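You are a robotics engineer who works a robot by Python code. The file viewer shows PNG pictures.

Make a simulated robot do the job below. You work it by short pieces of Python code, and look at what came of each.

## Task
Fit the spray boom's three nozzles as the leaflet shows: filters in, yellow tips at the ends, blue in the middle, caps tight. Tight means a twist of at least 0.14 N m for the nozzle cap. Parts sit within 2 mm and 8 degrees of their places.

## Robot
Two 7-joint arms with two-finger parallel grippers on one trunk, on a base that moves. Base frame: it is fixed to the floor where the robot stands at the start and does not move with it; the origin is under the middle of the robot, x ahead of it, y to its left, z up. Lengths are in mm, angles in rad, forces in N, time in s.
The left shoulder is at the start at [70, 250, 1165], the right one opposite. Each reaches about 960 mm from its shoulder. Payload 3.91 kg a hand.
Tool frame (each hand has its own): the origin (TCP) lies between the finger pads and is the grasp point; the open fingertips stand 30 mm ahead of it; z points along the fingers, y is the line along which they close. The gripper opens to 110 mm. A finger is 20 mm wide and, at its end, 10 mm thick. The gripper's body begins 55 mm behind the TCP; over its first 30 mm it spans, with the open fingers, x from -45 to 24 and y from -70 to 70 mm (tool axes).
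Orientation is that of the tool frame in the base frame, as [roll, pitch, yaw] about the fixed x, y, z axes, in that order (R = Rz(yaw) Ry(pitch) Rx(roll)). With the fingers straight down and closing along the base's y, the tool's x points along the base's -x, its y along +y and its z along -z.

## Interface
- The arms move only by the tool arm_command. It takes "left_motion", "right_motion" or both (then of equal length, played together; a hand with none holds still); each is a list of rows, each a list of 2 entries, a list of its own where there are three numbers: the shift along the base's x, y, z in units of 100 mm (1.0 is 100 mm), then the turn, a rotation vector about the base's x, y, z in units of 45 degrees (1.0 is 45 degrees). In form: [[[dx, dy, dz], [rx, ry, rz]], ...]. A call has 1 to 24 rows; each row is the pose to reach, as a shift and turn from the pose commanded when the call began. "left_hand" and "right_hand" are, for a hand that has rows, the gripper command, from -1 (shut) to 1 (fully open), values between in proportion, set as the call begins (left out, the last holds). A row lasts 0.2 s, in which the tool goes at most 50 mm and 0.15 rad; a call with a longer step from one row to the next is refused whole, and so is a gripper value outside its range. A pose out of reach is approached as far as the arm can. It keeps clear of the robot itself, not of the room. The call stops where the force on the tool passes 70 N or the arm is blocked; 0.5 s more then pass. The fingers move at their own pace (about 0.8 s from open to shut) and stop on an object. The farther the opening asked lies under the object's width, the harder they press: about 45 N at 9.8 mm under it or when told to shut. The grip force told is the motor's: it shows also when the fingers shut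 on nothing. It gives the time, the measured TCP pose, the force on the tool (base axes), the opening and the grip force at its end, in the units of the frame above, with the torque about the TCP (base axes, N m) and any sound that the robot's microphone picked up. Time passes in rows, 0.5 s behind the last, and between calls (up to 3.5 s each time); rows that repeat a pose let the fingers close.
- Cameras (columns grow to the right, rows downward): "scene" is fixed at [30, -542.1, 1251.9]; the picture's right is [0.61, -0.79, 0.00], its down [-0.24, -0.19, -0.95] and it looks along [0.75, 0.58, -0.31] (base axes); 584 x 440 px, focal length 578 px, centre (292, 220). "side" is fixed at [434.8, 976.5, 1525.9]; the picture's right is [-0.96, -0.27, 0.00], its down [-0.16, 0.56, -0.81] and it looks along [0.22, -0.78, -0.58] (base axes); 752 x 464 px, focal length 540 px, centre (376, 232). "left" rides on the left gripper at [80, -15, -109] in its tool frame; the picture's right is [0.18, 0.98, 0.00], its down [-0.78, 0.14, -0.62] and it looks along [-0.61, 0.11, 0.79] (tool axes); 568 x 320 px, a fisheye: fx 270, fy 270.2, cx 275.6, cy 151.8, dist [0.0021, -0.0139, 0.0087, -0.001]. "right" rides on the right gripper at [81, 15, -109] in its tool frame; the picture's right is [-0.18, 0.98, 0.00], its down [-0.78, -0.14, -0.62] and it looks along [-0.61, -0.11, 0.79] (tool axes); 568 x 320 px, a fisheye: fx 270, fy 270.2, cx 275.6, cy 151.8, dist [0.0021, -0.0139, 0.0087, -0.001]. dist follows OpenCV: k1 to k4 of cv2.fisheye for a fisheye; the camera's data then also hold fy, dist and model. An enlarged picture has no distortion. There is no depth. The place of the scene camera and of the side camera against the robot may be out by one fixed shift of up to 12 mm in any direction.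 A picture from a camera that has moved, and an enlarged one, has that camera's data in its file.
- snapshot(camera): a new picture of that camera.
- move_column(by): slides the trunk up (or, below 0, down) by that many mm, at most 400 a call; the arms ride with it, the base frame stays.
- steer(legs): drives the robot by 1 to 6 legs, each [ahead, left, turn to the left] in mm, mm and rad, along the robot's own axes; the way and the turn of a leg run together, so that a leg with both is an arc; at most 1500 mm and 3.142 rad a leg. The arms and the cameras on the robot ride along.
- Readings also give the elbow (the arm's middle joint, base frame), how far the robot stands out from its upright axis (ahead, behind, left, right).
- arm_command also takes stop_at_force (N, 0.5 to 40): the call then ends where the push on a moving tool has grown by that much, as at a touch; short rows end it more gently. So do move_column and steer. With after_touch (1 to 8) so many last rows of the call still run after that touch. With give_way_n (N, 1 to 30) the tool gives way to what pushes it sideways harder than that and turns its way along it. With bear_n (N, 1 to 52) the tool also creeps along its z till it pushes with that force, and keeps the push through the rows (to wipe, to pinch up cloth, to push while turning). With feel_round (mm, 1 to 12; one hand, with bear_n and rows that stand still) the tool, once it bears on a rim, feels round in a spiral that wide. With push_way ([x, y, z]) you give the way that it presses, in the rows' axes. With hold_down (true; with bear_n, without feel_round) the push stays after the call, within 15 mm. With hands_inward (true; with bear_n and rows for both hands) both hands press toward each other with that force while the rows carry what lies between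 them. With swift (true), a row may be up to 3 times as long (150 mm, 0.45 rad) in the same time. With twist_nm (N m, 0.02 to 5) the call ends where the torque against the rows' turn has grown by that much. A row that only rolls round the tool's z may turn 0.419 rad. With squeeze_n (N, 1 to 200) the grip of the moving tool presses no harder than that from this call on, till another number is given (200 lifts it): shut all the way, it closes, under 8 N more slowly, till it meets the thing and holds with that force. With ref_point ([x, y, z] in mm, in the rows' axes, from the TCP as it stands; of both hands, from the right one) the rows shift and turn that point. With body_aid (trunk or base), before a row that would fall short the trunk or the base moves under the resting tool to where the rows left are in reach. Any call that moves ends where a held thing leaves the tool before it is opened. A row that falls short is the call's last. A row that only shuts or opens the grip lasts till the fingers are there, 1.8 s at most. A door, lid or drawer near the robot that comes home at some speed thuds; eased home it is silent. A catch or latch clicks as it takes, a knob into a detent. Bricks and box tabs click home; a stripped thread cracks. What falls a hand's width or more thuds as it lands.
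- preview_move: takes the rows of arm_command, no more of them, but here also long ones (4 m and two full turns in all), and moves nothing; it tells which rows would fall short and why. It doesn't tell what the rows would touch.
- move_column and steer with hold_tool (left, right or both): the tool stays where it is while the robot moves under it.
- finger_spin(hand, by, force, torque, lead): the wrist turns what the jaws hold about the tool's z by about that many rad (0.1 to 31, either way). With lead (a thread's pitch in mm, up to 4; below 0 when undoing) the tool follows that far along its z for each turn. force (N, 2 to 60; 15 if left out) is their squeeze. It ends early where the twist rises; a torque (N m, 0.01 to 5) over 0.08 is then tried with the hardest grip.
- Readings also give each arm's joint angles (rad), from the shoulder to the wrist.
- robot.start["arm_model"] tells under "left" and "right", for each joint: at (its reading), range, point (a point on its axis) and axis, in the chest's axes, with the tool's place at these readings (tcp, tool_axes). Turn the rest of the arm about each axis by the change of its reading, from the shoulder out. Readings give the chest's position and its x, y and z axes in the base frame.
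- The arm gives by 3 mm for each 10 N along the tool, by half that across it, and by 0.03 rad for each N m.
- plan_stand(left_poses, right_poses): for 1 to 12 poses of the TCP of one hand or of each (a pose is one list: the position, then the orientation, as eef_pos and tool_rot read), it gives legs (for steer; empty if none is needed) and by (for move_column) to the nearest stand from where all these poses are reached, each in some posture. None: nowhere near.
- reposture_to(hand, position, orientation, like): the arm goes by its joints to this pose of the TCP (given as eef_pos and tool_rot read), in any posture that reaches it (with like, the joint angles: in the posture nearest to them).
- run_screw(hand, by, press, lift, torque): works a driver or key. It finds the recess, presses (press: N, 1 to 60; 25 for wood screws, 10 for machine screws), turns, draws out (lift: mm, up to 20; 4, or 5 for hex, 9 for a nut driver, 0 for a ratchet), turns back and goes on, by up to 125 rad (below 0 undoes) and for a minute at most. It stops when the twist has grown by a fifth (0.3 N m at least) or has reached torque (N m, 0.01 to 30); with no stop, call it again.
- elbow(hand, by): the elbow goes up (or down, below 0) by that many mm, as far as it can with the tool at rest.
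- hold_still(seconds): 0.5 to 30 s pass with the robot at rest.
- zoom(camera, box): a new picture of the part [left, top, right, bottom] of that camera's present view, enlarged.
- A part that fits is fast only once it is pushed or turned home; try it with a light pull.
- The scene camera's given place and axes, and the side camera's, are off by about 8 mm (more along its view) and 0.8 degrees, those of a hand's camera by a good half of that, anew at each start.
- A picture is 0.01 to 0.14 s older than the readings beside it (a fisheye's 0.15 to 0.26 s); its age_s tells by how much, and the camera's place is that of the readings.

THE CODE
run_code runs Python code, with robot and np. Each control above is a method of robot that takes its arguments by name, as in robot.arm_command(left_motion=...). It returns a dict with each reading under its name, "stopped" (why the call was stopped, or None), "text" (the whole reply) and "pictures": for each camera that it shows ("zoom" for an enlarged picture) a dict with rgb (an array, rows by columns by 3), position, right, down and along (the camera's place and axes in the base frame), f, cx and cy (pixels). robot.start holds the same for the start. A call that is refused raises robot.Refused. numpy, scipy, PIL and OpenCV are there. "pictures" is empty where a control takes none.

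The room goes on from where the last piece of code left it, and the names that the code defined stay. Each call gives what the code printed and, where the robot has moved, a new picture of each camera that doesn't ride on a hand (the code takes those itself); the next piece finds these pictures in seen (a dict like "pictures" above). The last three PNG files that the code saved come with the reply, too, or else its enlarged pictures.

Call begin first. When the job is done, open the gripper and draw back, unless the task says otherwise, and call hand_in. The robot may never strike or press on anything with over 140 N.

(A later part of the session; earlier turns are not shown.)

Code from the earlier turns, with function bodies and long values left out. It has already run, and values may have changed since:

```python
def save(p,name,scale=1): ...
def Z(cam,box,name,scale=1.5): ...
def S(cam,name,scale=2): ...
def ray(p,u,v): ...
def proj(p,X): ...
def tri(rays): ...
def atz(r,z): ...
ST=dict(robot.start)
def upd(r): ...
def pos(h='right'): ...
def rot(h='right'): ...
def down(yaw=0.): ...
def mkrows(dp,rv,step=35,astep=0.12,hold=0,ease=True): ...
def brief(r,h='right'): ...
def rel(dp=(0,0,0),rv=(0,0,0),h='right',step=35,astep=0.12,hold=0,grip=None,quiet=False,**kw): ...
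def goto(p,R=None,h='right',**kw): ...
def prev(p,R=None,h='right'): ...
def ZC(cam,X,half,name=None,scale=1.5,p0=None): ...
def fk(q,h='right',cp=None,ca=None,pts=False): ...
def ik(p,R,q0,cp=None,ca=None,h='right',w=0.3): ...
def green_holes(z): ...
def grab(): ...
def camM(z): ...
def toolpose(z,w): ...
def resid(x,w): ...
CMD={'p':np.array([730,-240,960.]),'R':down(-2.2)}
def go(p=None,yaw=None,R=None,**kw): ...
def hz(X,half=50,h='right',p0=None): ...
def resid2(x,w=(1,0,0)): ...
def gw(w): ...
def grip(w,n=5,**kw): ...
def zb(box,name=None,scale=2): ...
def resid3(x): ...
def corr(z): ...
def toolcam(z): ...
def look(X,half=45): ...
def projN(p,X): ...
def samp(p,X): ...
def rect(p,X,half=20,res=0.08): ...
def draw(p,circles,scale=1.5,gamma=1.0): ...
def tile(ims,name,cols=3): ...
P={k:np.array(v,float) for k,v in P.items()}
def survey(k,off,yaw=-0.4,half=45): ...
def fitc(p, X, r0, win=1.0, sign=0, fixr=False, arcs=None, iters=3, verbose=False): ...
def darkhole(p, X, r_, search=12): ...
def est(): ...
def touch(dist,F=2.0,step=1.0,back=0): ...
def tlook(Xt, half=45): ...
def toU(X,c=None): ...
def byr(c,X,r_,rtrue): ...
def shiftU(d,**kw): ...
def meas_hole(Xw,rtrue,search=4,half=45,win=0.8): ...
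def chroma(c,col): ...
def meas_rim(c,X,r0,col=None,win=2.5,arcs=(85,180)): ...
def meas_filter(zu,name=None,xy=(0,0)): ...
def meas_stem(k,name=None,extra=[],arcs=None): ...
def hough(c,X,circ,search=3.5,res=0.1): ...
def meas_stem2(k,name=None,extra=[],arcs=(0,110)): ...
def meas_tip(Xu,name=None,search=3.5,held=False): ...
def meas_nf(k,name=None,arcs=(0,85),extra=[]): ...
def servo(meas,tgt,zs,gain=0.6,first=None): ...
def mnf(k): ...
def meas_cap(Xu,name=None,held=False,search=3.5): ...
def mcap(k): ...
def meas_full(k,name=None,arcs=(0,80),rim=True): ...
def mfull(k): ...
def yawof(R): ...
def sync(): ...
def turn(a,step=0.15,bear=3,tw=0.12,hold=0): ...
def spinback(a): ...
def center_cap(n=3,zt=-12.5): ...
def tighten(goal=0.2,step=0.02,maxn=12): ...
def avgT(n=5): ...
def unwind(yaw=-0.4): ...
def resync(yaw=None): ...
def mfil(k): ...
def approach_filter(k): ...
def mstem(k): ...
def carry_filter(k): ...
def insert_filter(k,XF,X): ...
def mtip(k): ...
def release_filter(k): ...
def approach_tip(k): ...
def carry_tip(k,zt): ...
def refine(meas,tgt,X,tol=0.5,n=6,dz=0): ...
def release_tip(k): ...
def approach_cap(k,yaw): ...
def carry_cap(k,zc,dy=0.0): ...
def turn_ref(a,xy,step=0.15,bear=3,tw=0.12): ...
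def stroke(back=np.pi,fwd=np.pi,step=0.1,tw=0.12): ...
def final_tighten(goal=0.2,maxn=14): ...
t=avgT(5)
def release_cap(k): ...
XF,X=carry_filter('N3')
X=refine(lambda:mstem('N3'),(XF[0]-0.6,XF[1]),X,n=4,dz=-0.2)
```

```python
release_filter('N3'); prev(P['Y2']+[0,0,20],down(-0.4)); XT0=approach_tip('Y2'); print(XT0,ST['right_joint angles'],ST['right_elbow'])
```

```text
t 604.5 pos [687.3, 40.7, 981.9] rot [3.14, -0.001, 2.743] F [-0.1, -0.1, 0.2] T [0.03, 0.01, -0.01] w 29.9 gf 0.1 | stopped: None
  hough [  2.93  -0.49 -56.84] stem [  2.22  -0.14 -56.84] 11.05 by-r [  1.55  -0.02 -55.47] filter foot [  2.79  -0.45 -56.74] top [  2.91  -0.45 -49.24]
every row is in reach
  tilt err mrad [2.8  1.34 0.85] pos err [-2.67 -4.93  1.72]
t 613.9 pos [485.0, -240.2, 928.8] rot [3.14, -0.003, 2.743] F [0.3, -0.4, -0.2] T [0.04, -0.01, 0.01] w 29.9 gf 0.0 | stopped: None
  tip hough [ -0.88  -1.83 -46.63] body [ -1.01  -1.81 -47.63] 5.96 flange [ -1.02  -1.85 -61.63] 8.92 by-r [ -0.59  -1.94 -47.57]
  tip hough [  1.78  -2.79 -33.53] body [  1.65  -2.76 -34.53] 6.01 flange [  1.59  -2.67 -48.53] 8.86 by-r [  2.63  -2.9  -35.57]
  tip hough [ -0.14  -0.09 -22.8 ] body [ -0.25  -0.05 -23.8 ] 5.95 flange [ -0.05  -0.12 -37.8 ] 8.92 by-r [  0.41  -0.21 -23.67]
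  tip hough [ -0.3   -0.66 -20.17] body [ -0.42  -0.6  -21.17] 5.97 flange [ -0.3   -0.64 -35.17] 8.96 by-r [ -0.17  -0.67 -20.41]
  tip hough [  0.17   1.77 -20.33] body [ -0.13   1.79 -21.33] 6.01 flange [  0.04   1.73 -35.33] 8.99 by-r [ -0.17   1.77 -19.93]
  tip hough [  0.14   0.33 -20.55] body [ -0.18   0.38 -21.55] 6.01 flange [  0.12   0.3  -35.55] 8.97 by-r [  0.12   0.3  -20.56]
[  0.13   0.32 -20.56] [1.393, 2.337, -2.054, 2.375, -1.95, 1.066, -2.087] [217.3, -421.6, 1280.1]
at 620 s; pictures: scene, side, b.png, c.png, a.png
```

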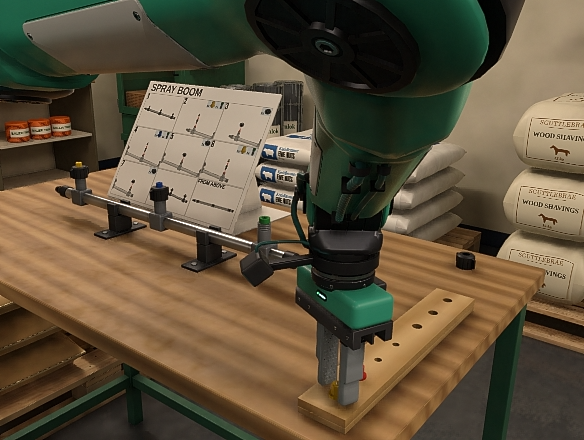

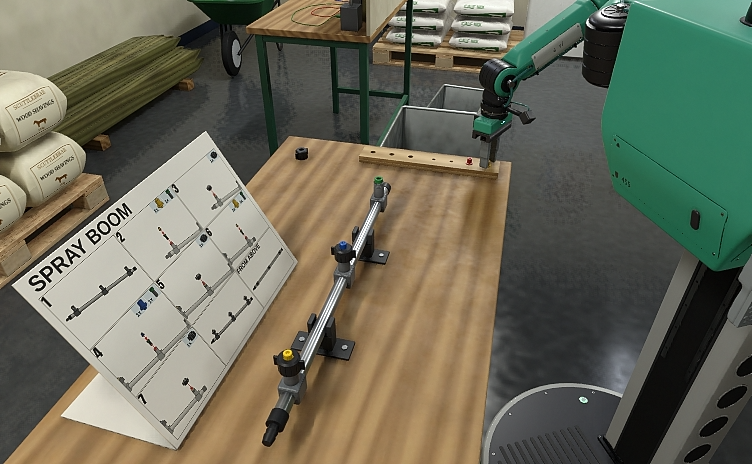

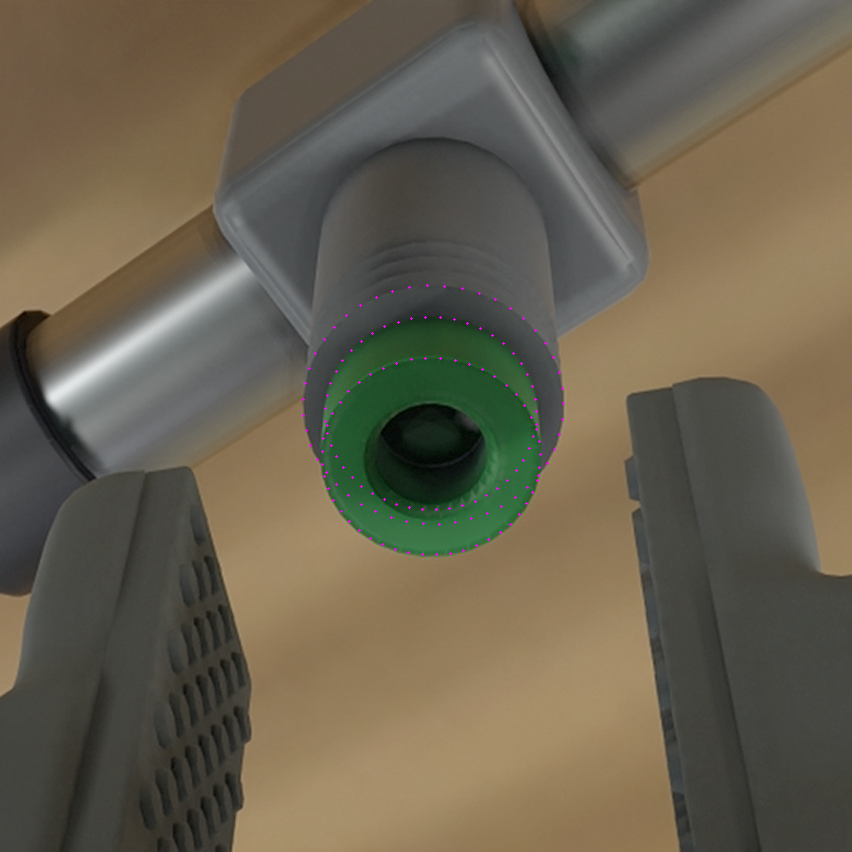

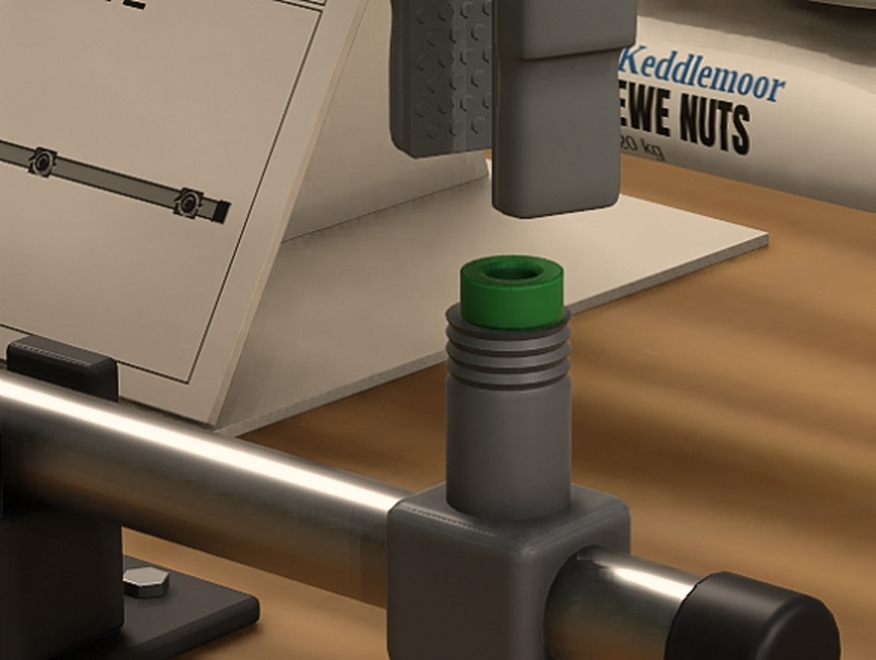

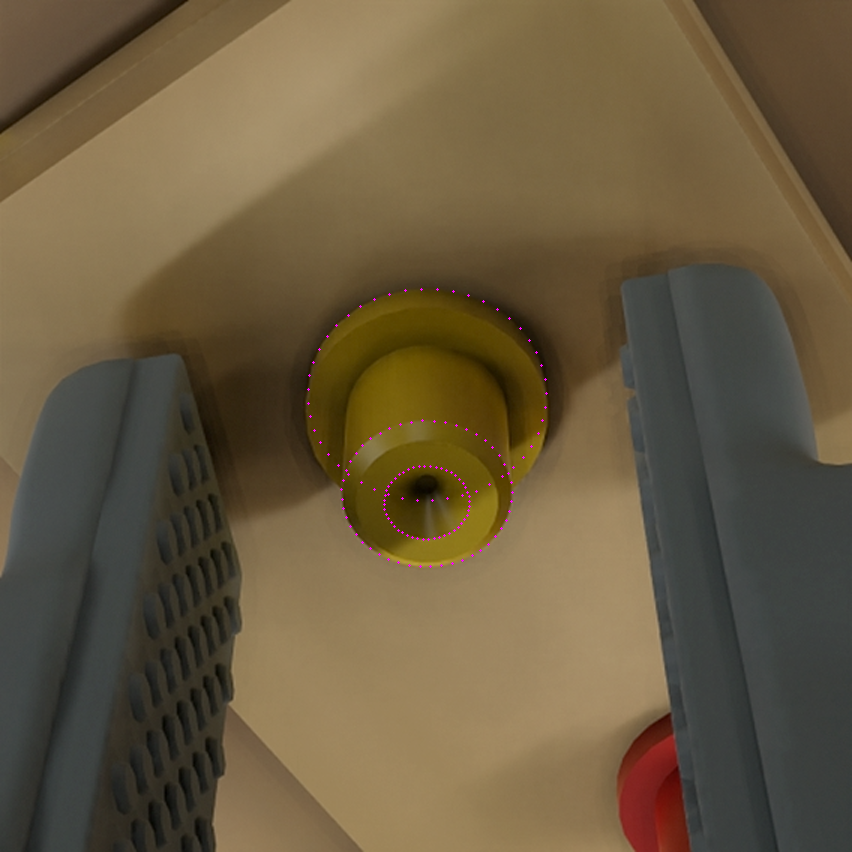

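```python
XT,X=carry_tip('N3',-20.6)
X=refine(lambda:mnf('N3'),(XT[0]-0.1,XT[1]-0.1),X,dz=-0.2,tol=0.45); print(XT,X)
ZC('scene',P['N3']+[0,0,10],48,'c.png',2)
```

```text
t 622.7 pos [482.7, -241.5, 902.4] rot [3.139, -0.001, 2.743] F [-0.2, 0.9, -0.2] T [0.0, 0.01, 0.01] w 10.8 gf 10.9 | stopped: None
t 625.3 pos [482.8, -239.5, 940.7] rot [3.141, -0.001, 2.743] F [0.4, 0.3, 0.2] T [0.01, -0.02, -0.02] w 10.8 gf 11.5 | stopped: None
  tip hough [  0.   -0.1 -20.6] body [  0.22  -0.4  -21.6 ] 5.64 flange [  0.1   -0.11 -35.6 ] 9.1 by-r [ -1.04   0.11 -18.49]
  tilt err mrad [2.21 2.25 0.16] pos err [ 4.52  4.1  -3.13]
t 631.7 pos [685.1, 40.4, 1026.8] rot [3.141, -0.003, 2.742] F [0.2, 0.6, -0.4] T [-0.01, 0.03, 0.0] w 10.8 gf 11.0 | stopped: None
  tip hough [  0.1  -0.1 -20.6] body [ -0.15  -0.22 -21.6 ] 5.85 flange [  0.15  -0.08 -35.6 ] 9.09 by-r [ -0.93   0.13 -18.61]
  hough [  1.8    0.4  -77.04] stem [  0.47   0.6  -77.04] 10.35 by-r [  5.18  -0.24 -88.11] filter foot [  1.74   0.51 -76.94] top [  1.75   0.46 -69.44]
  hough [  0.53   1.08 -63.65] stem [ -0.05   1.38 -63.65] 10.99 by-r [ -0.28   1.42 -63.15] filter foot [  0.59   1.08 -63.55] top [  0.61   0.86 -56.05]
  hough [  0.81  -0.61 -55.31] stem [  0.14  -0.21 -55.31] 10.95 by-r [  0.21  -0.23 -55.45] filter foot [  0.83  -0.52 -55.21] top [  0.8   -0.56 -47.71]
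  hough [  0.33  -0.34 -52.31] stem [ -0.46   0.02 -52.31] 10.9 by-r [ -0.02  -0.07 -53.21] filter foot [  0.26  -0.31 -52.21] top [  0.33  -0.32 -44.71]
  hough [  0.38  -0.42 -50.77] stem [ -1.91  -0.65 -50.77] 9.38 by-r [ 11.17  -3.26 -77.98] filter foot [  0.27  -0.3  -50.67] top [  0.37  -0.3  -43.17]
[  0.1  -0.1 -20.6] [  0.27  -0.3  -50.67]
[  0.1  -0.1 -20.6] [  0.27  -0.3  -50.67]
at 636 s; pictures: scene, side, a.png, b.png, c.png
```

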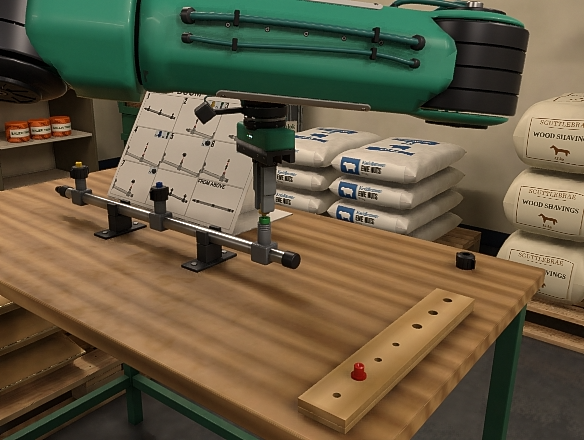

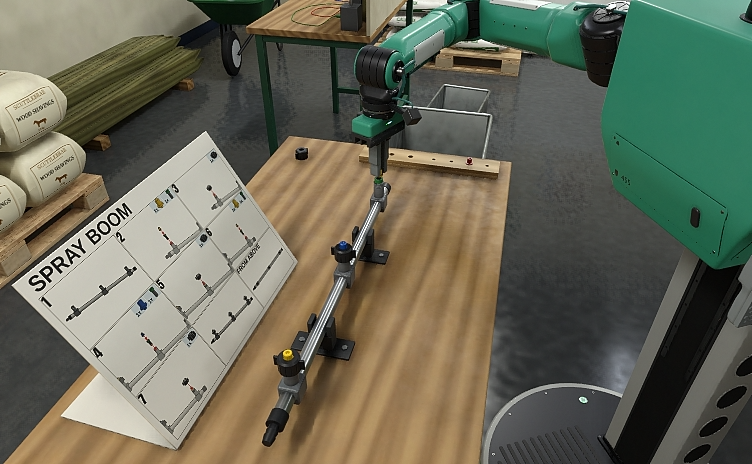

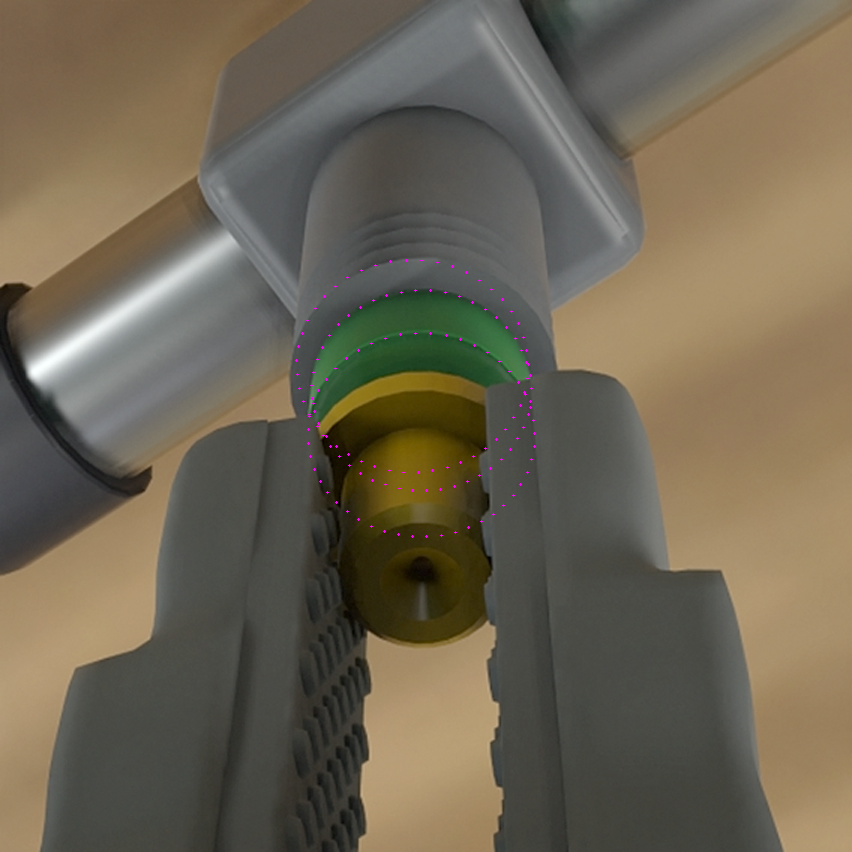

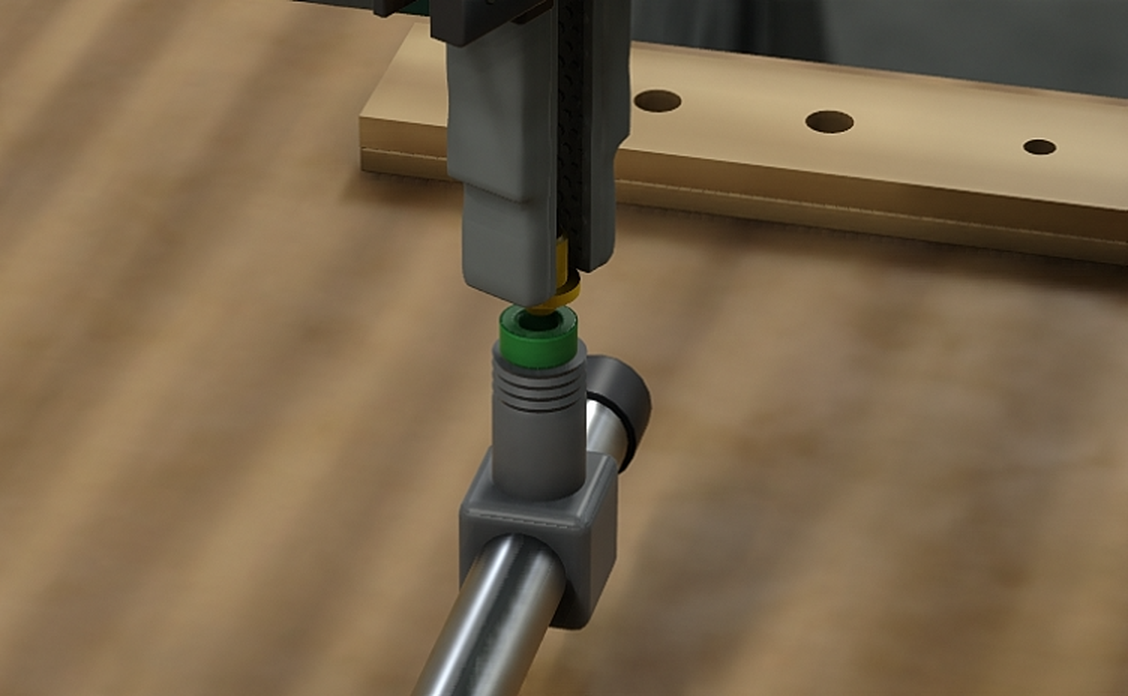

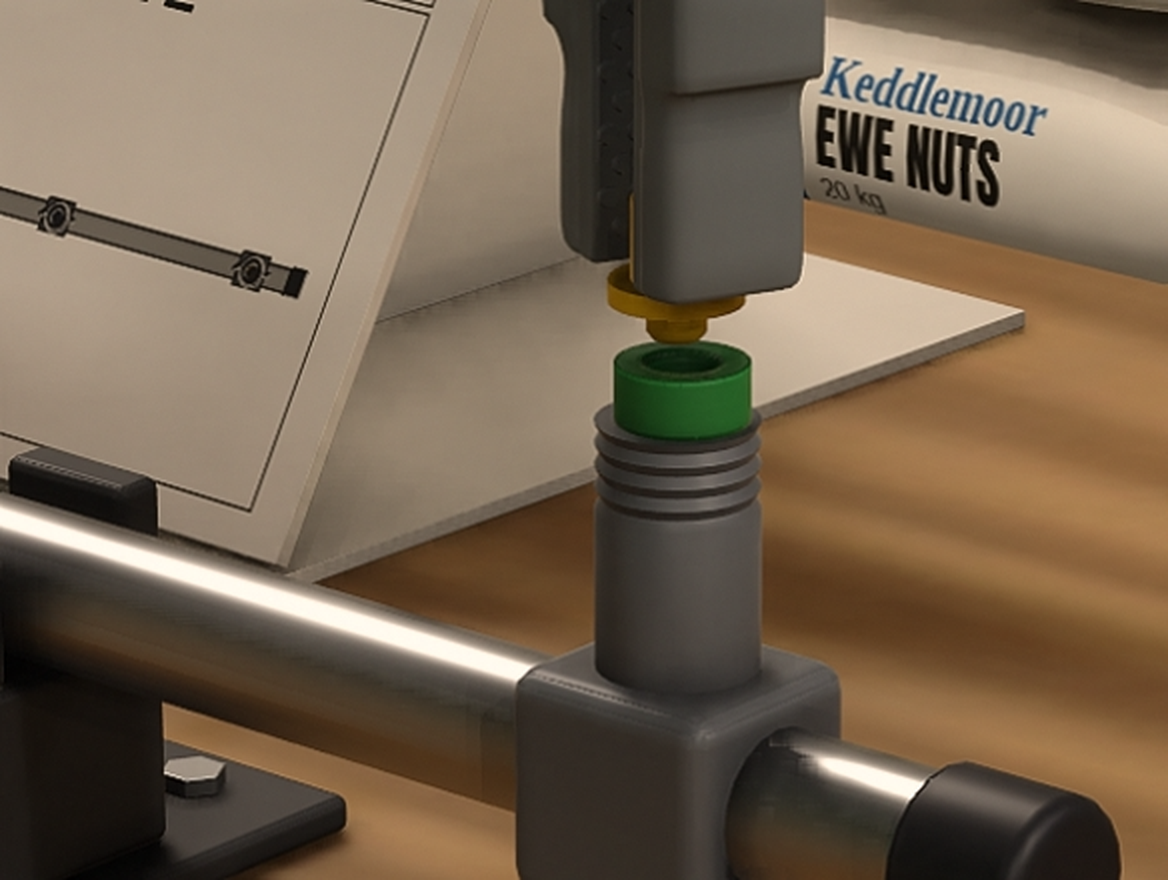

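```python
shiftU([0.2,0,-1.5]); X=mnf('N3')
r=touch(11,F=3.5,step=0.5); X=mnf('N3'); meas_full('N3',arcs=(0,70),rim=False)
ZC('side',P['N3']+[0,0,10],62,'b.png'); ZC('scene',P['N3']+[0,0,10],48,'c.png',2)
```

```text
hough [ -1.54  -0.61 -50.13] stem [  0.66  -1.2  -50.13] 12.6 by-r [ -9.81   0.89 -29.15] filter foot [ -1.68  -0.52 -50.03] top [ -1.57  -0.53 -42.53]
t 641.4 pos [688.9, 39.5, 992.1] rot [3.141, -0.005, 2.742] F [0.3, -0.5, -0.2] T [-0.01, 0.0, 0.01] w 10.8 gf 11.2 | stopped: stopped in row 19 (right hand): the force on the tool changed by as much as was asked; the commanded pose now lies on the row's line, as far along as the tool got
  est [689.17  40.34 992.11]
  hough [ -1.06  -0.23 -42.81] stem [ -3.26   0.96 -42.81] 8.94 by-r [ 14.07  -2.2  -77.68] filter foot [ -1.04  -0.38 -42.71] top [ -0.84  -0.61 -35.21]
  hough [ -1.56  -0.83 -42.81] foot [ -1.95  -0.64 -42.81]
at 641 s; pictures: scene, side, a.png, b.png, c.png
```

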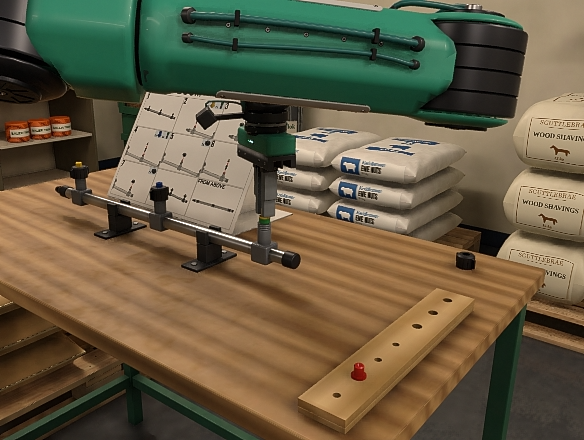

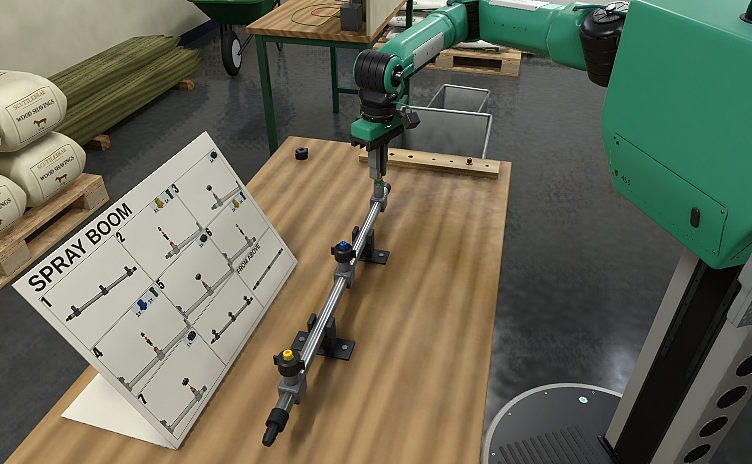

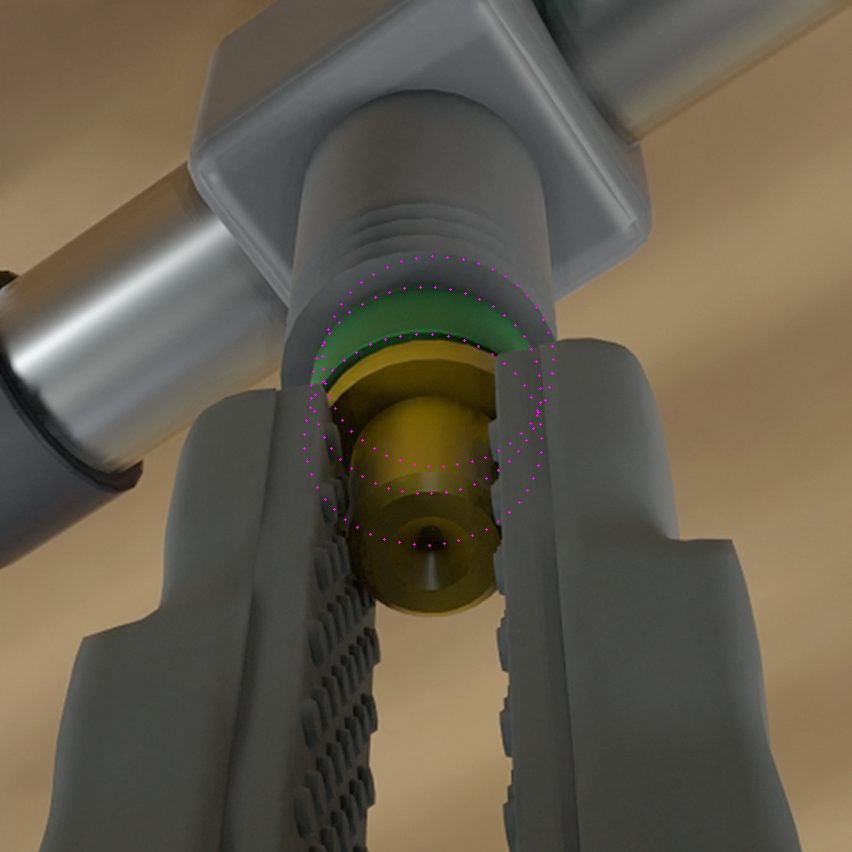

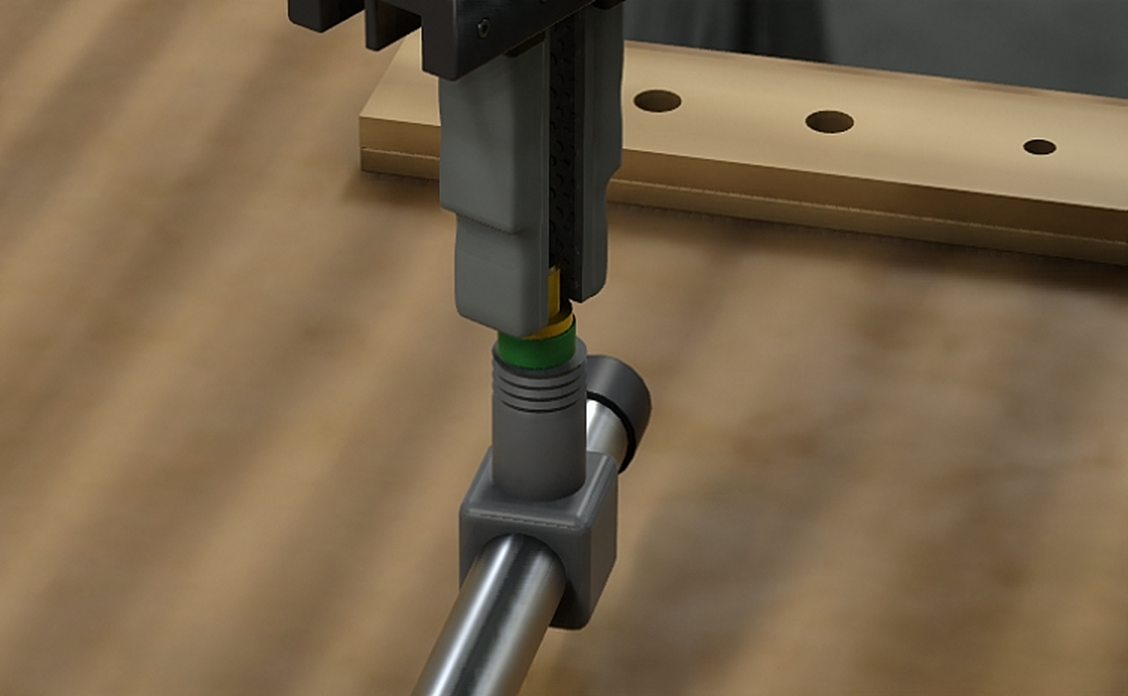

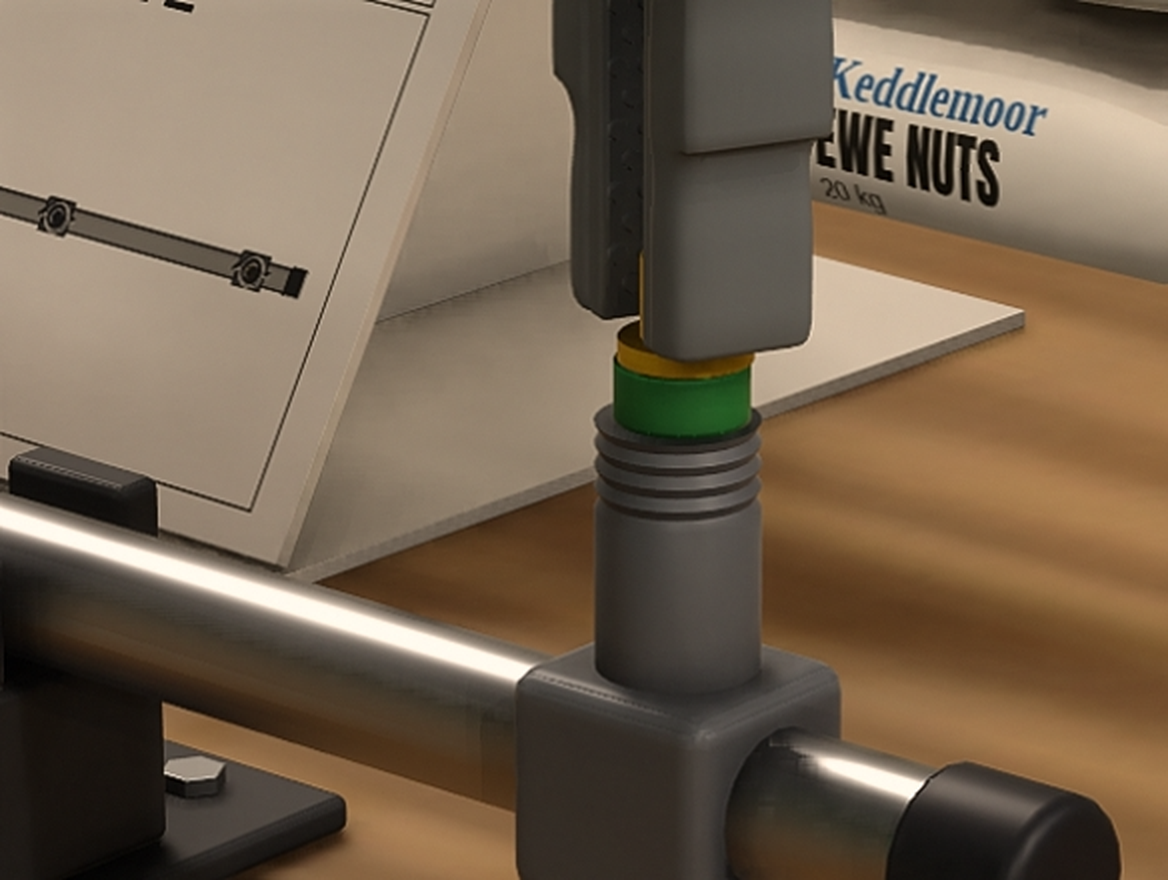

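```python
shiftU([-0.7,-0.3,0]); c,Xf=meas_full('N3','a.png',arcs=(0,70),rim=False); brief(ST)
ZC('side',P['N3']+[0,0,10],62,'b.png'); ZC('scene',P['N3']+[0,0,10],48,'c.png',2)
```

```text
hough [ -1.55  -0.79 -42.64] foot [ -2.05  -0.61 -42.64]
t 642.2 pos [688.8, 39.5, 991.9] rot [3.141, -0.003, 2.742] F [-1.2, -0.8, 1.6] T [0.05, -0.01, 0.01] w 10.8 gf 11.2 | stopped: None
at 642 s; pictures: scene, side, a.png, b.png, c.png
```

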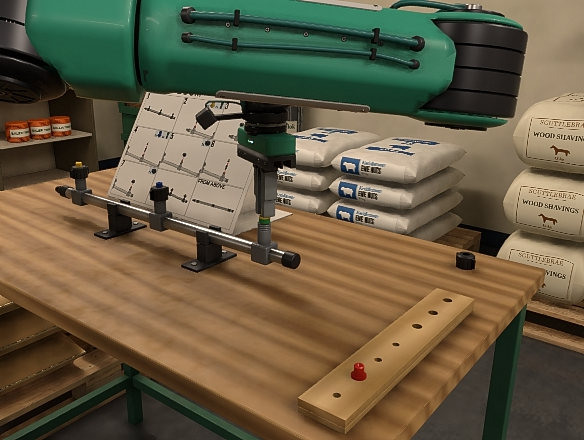

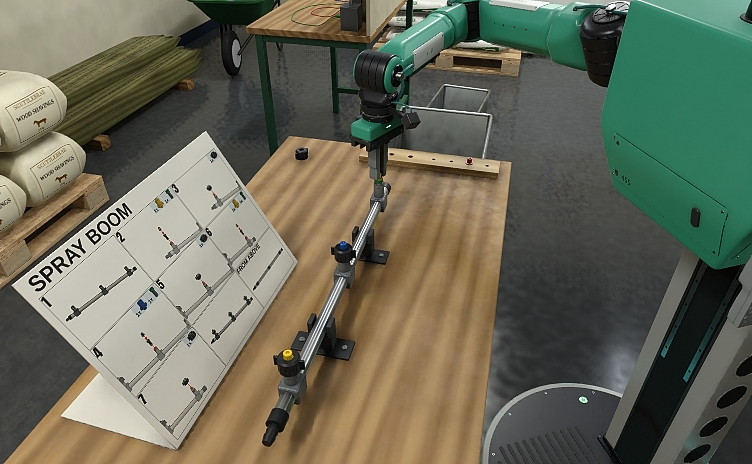

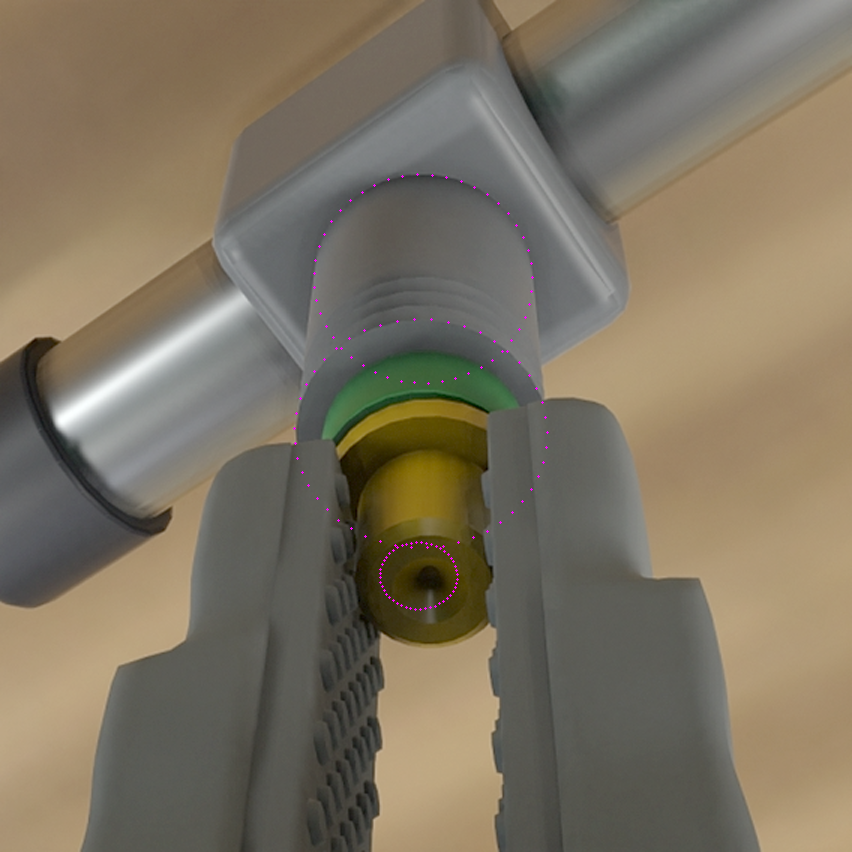

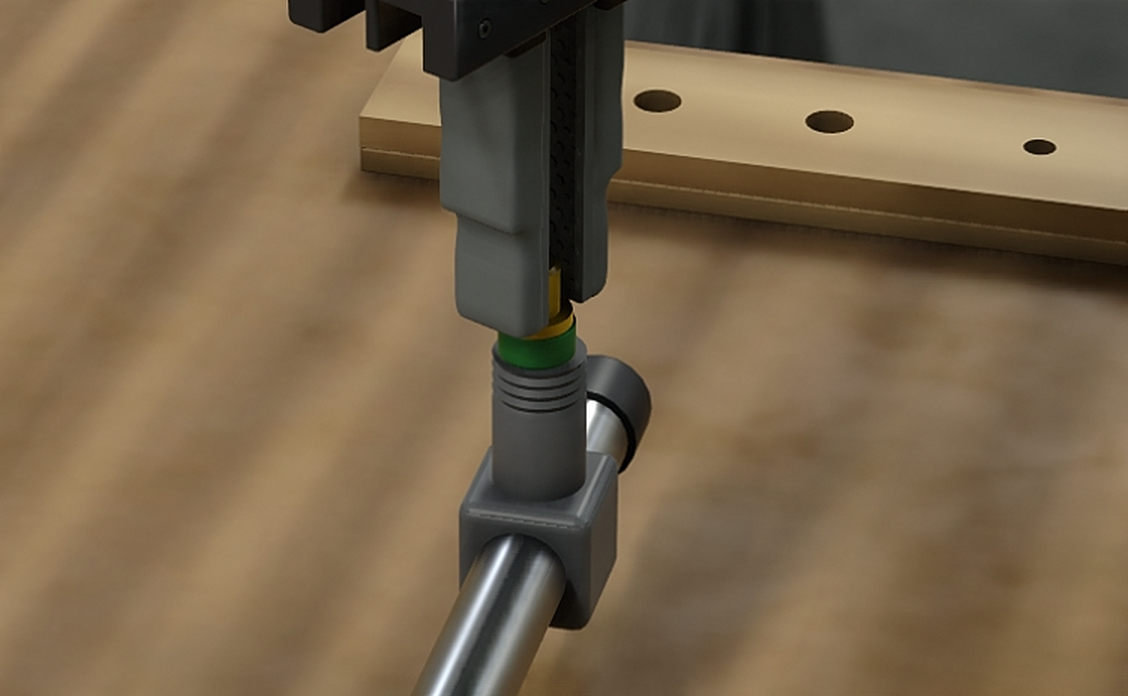

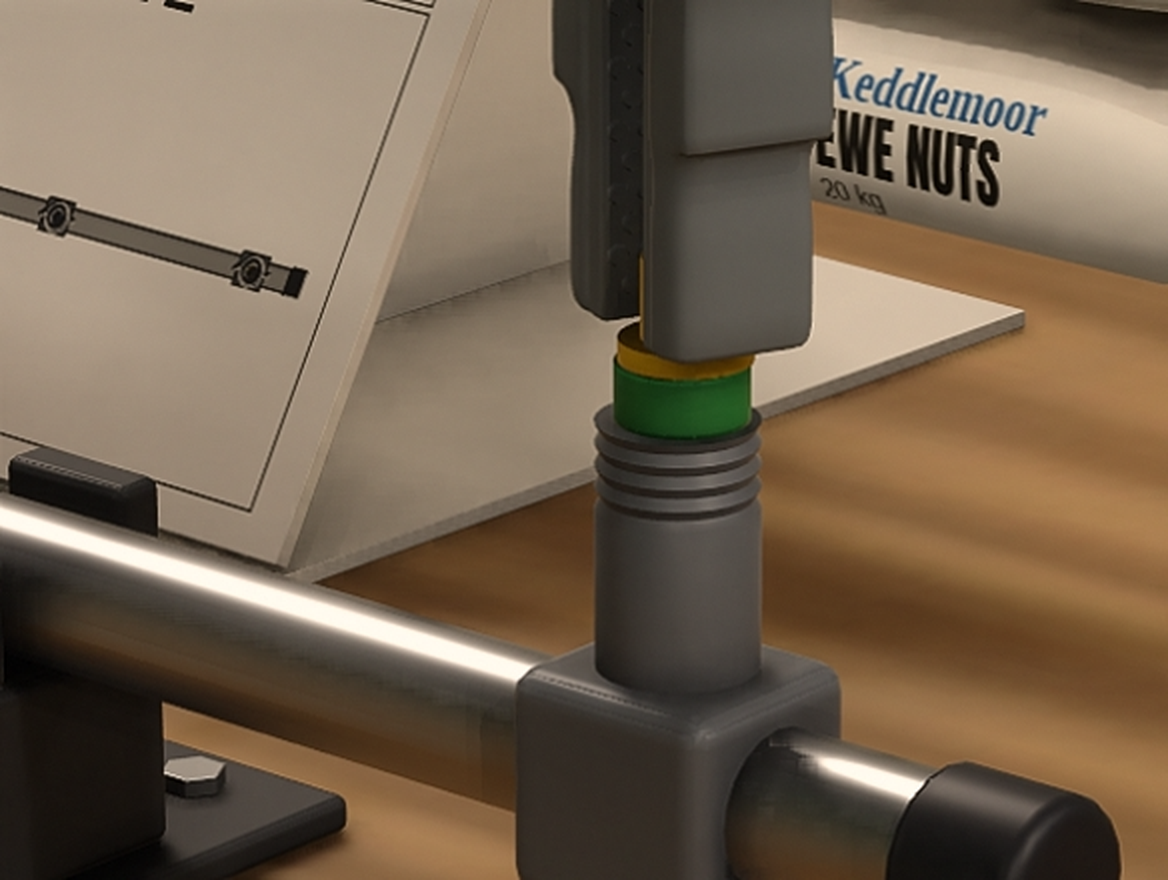

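```python
shiftU([-0.5,-0.2,0.6]); c,Xf=meas_full('N3','a.png',arcs=(0,70),rim=False); brief(ST)
ZC('side',P['N3']+[0,0,10],62,'b.png'); ZC('scene',P['N3']+[0,0,10],48,'c.png',2)
```

```text
hough [ -0.93   0.11 -43.05] foot [ -1.45   0.26 -43.05]
t 643.1 pos [688.0, 40.7, 992.5] rot [3.141, -0.003, 2.742] F [-0.3, 0.1, -0.4] T [-0.01, 0.01, -0.03] w 10.8 gf 11.4 | stopped: None
at 643 s; pictures: scene, side, a.png, b.png, c.png
```

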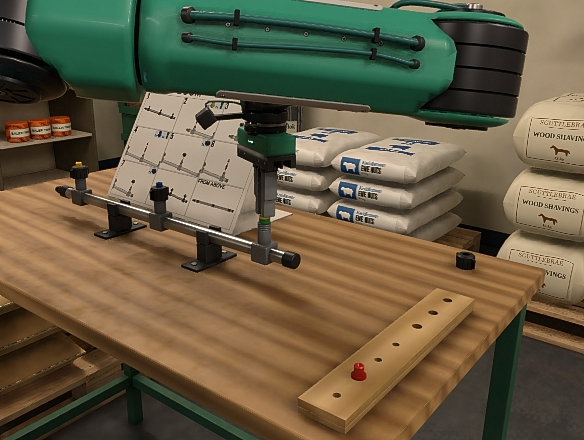

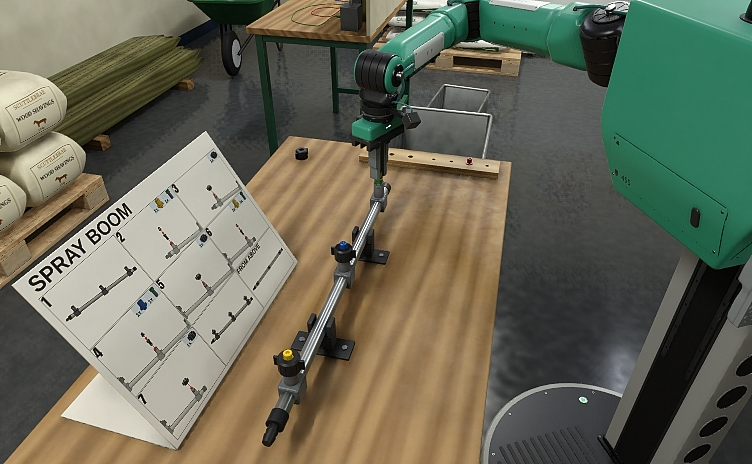

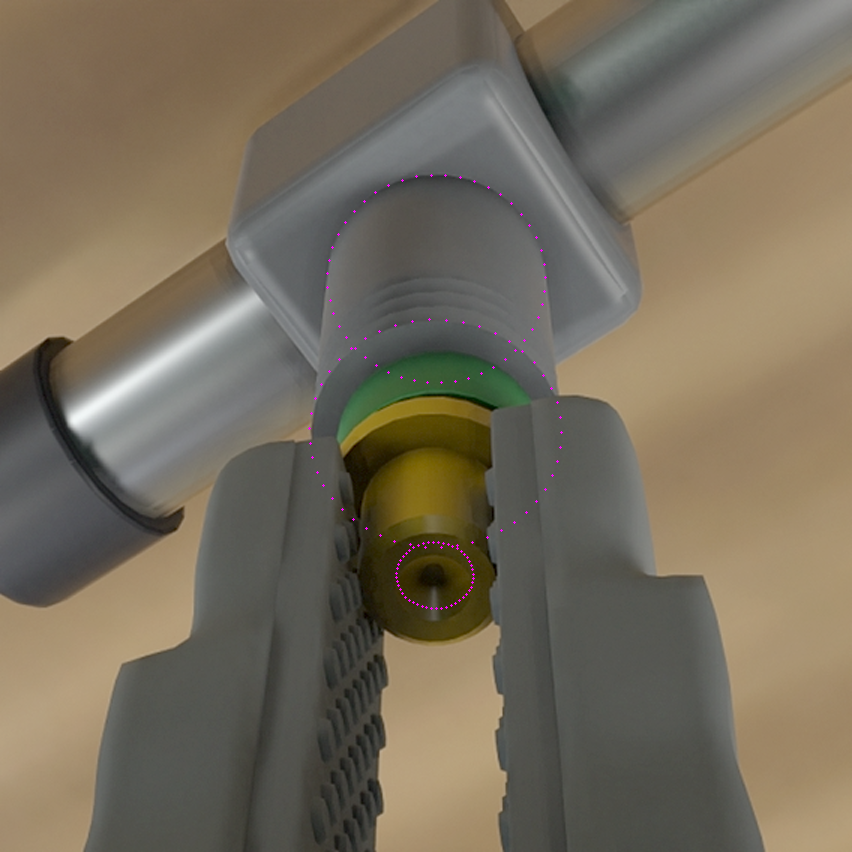

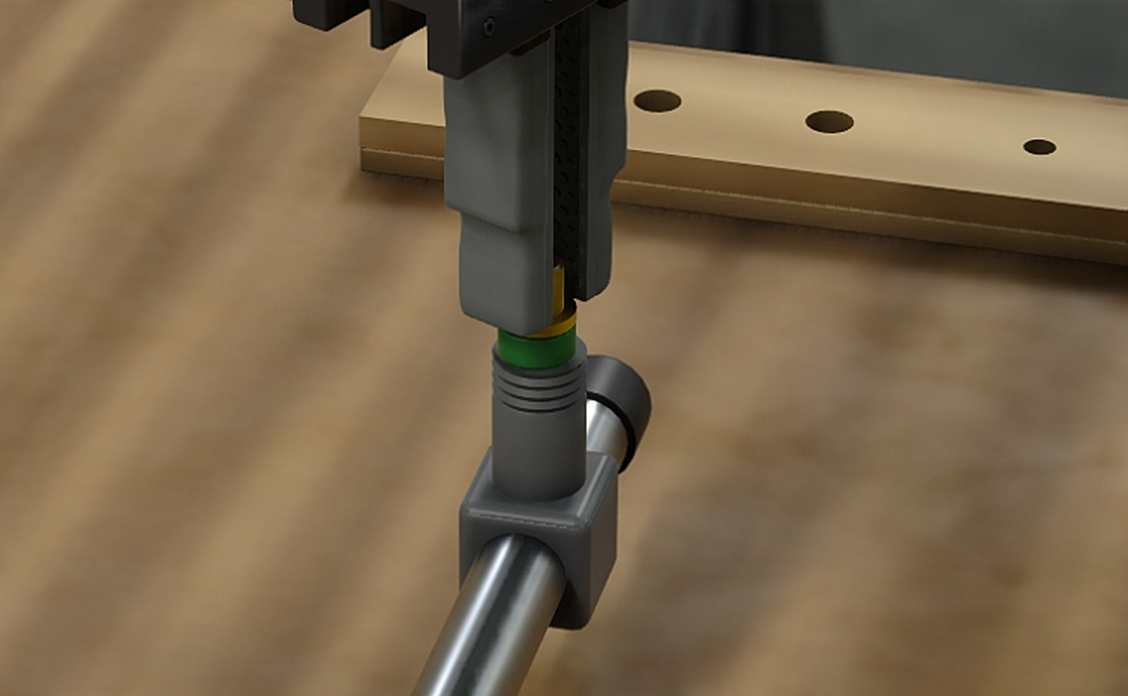

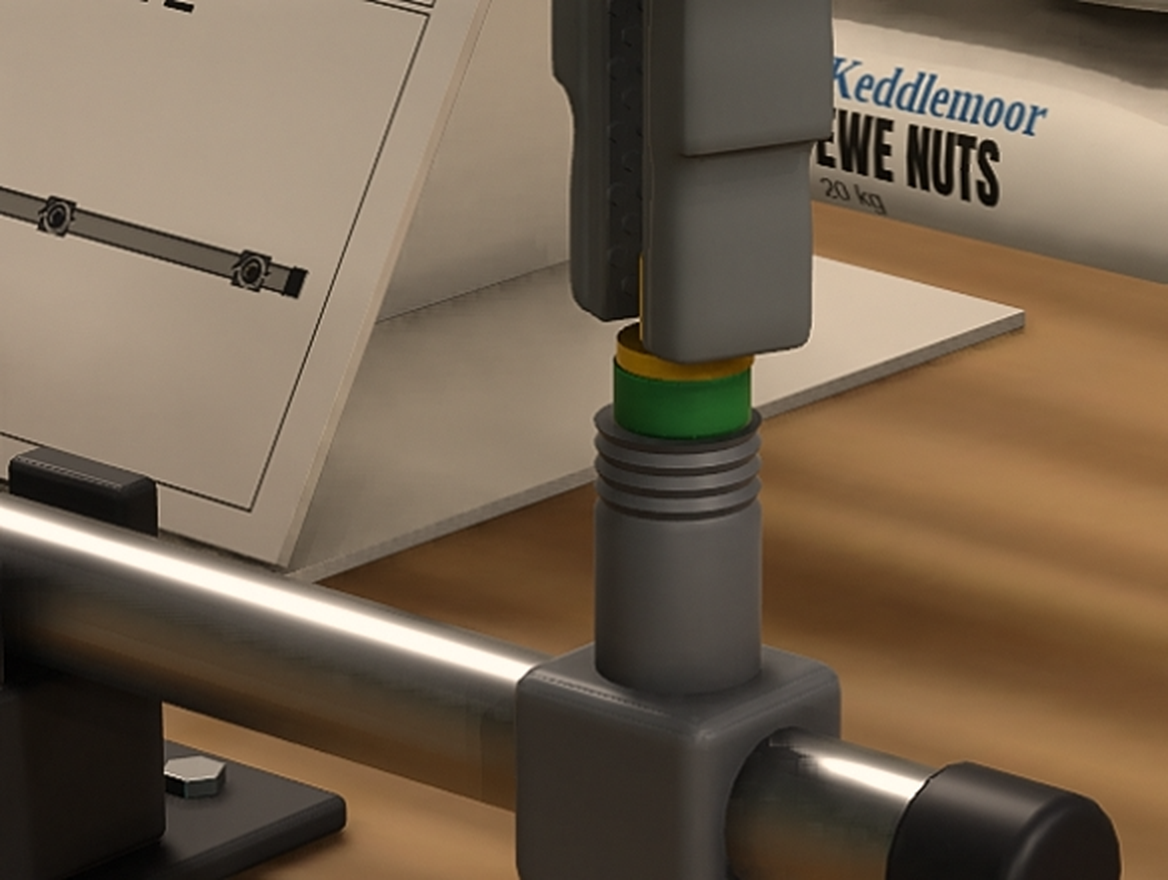

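```python
shiftU([-0.6,0.25,0]); c,Xf=meas_full('N3','a.png',arcs=(0,70),rim=False); brief(ST)
ZC('side',P['N3']+[0,0,10],62,'b.png'); ZC('scene',P['N3']+[0,0,10],48,'c.png',2)
```

```text
hough [  0.02  -0.22 -43.83] foot [ -0.54  -0.16 -43.83]
t 644.0 pos [688.4, 39.6, 992.8] rot [3.141, -0.003, 2.742] F [0.2, 0.3, 0.0] T [0.0, -0.01, -0.06] w 10.8 gf 11.4 | stopped: None
at 644 s; pictures: scene, side, a.png, b.png, c.png
```

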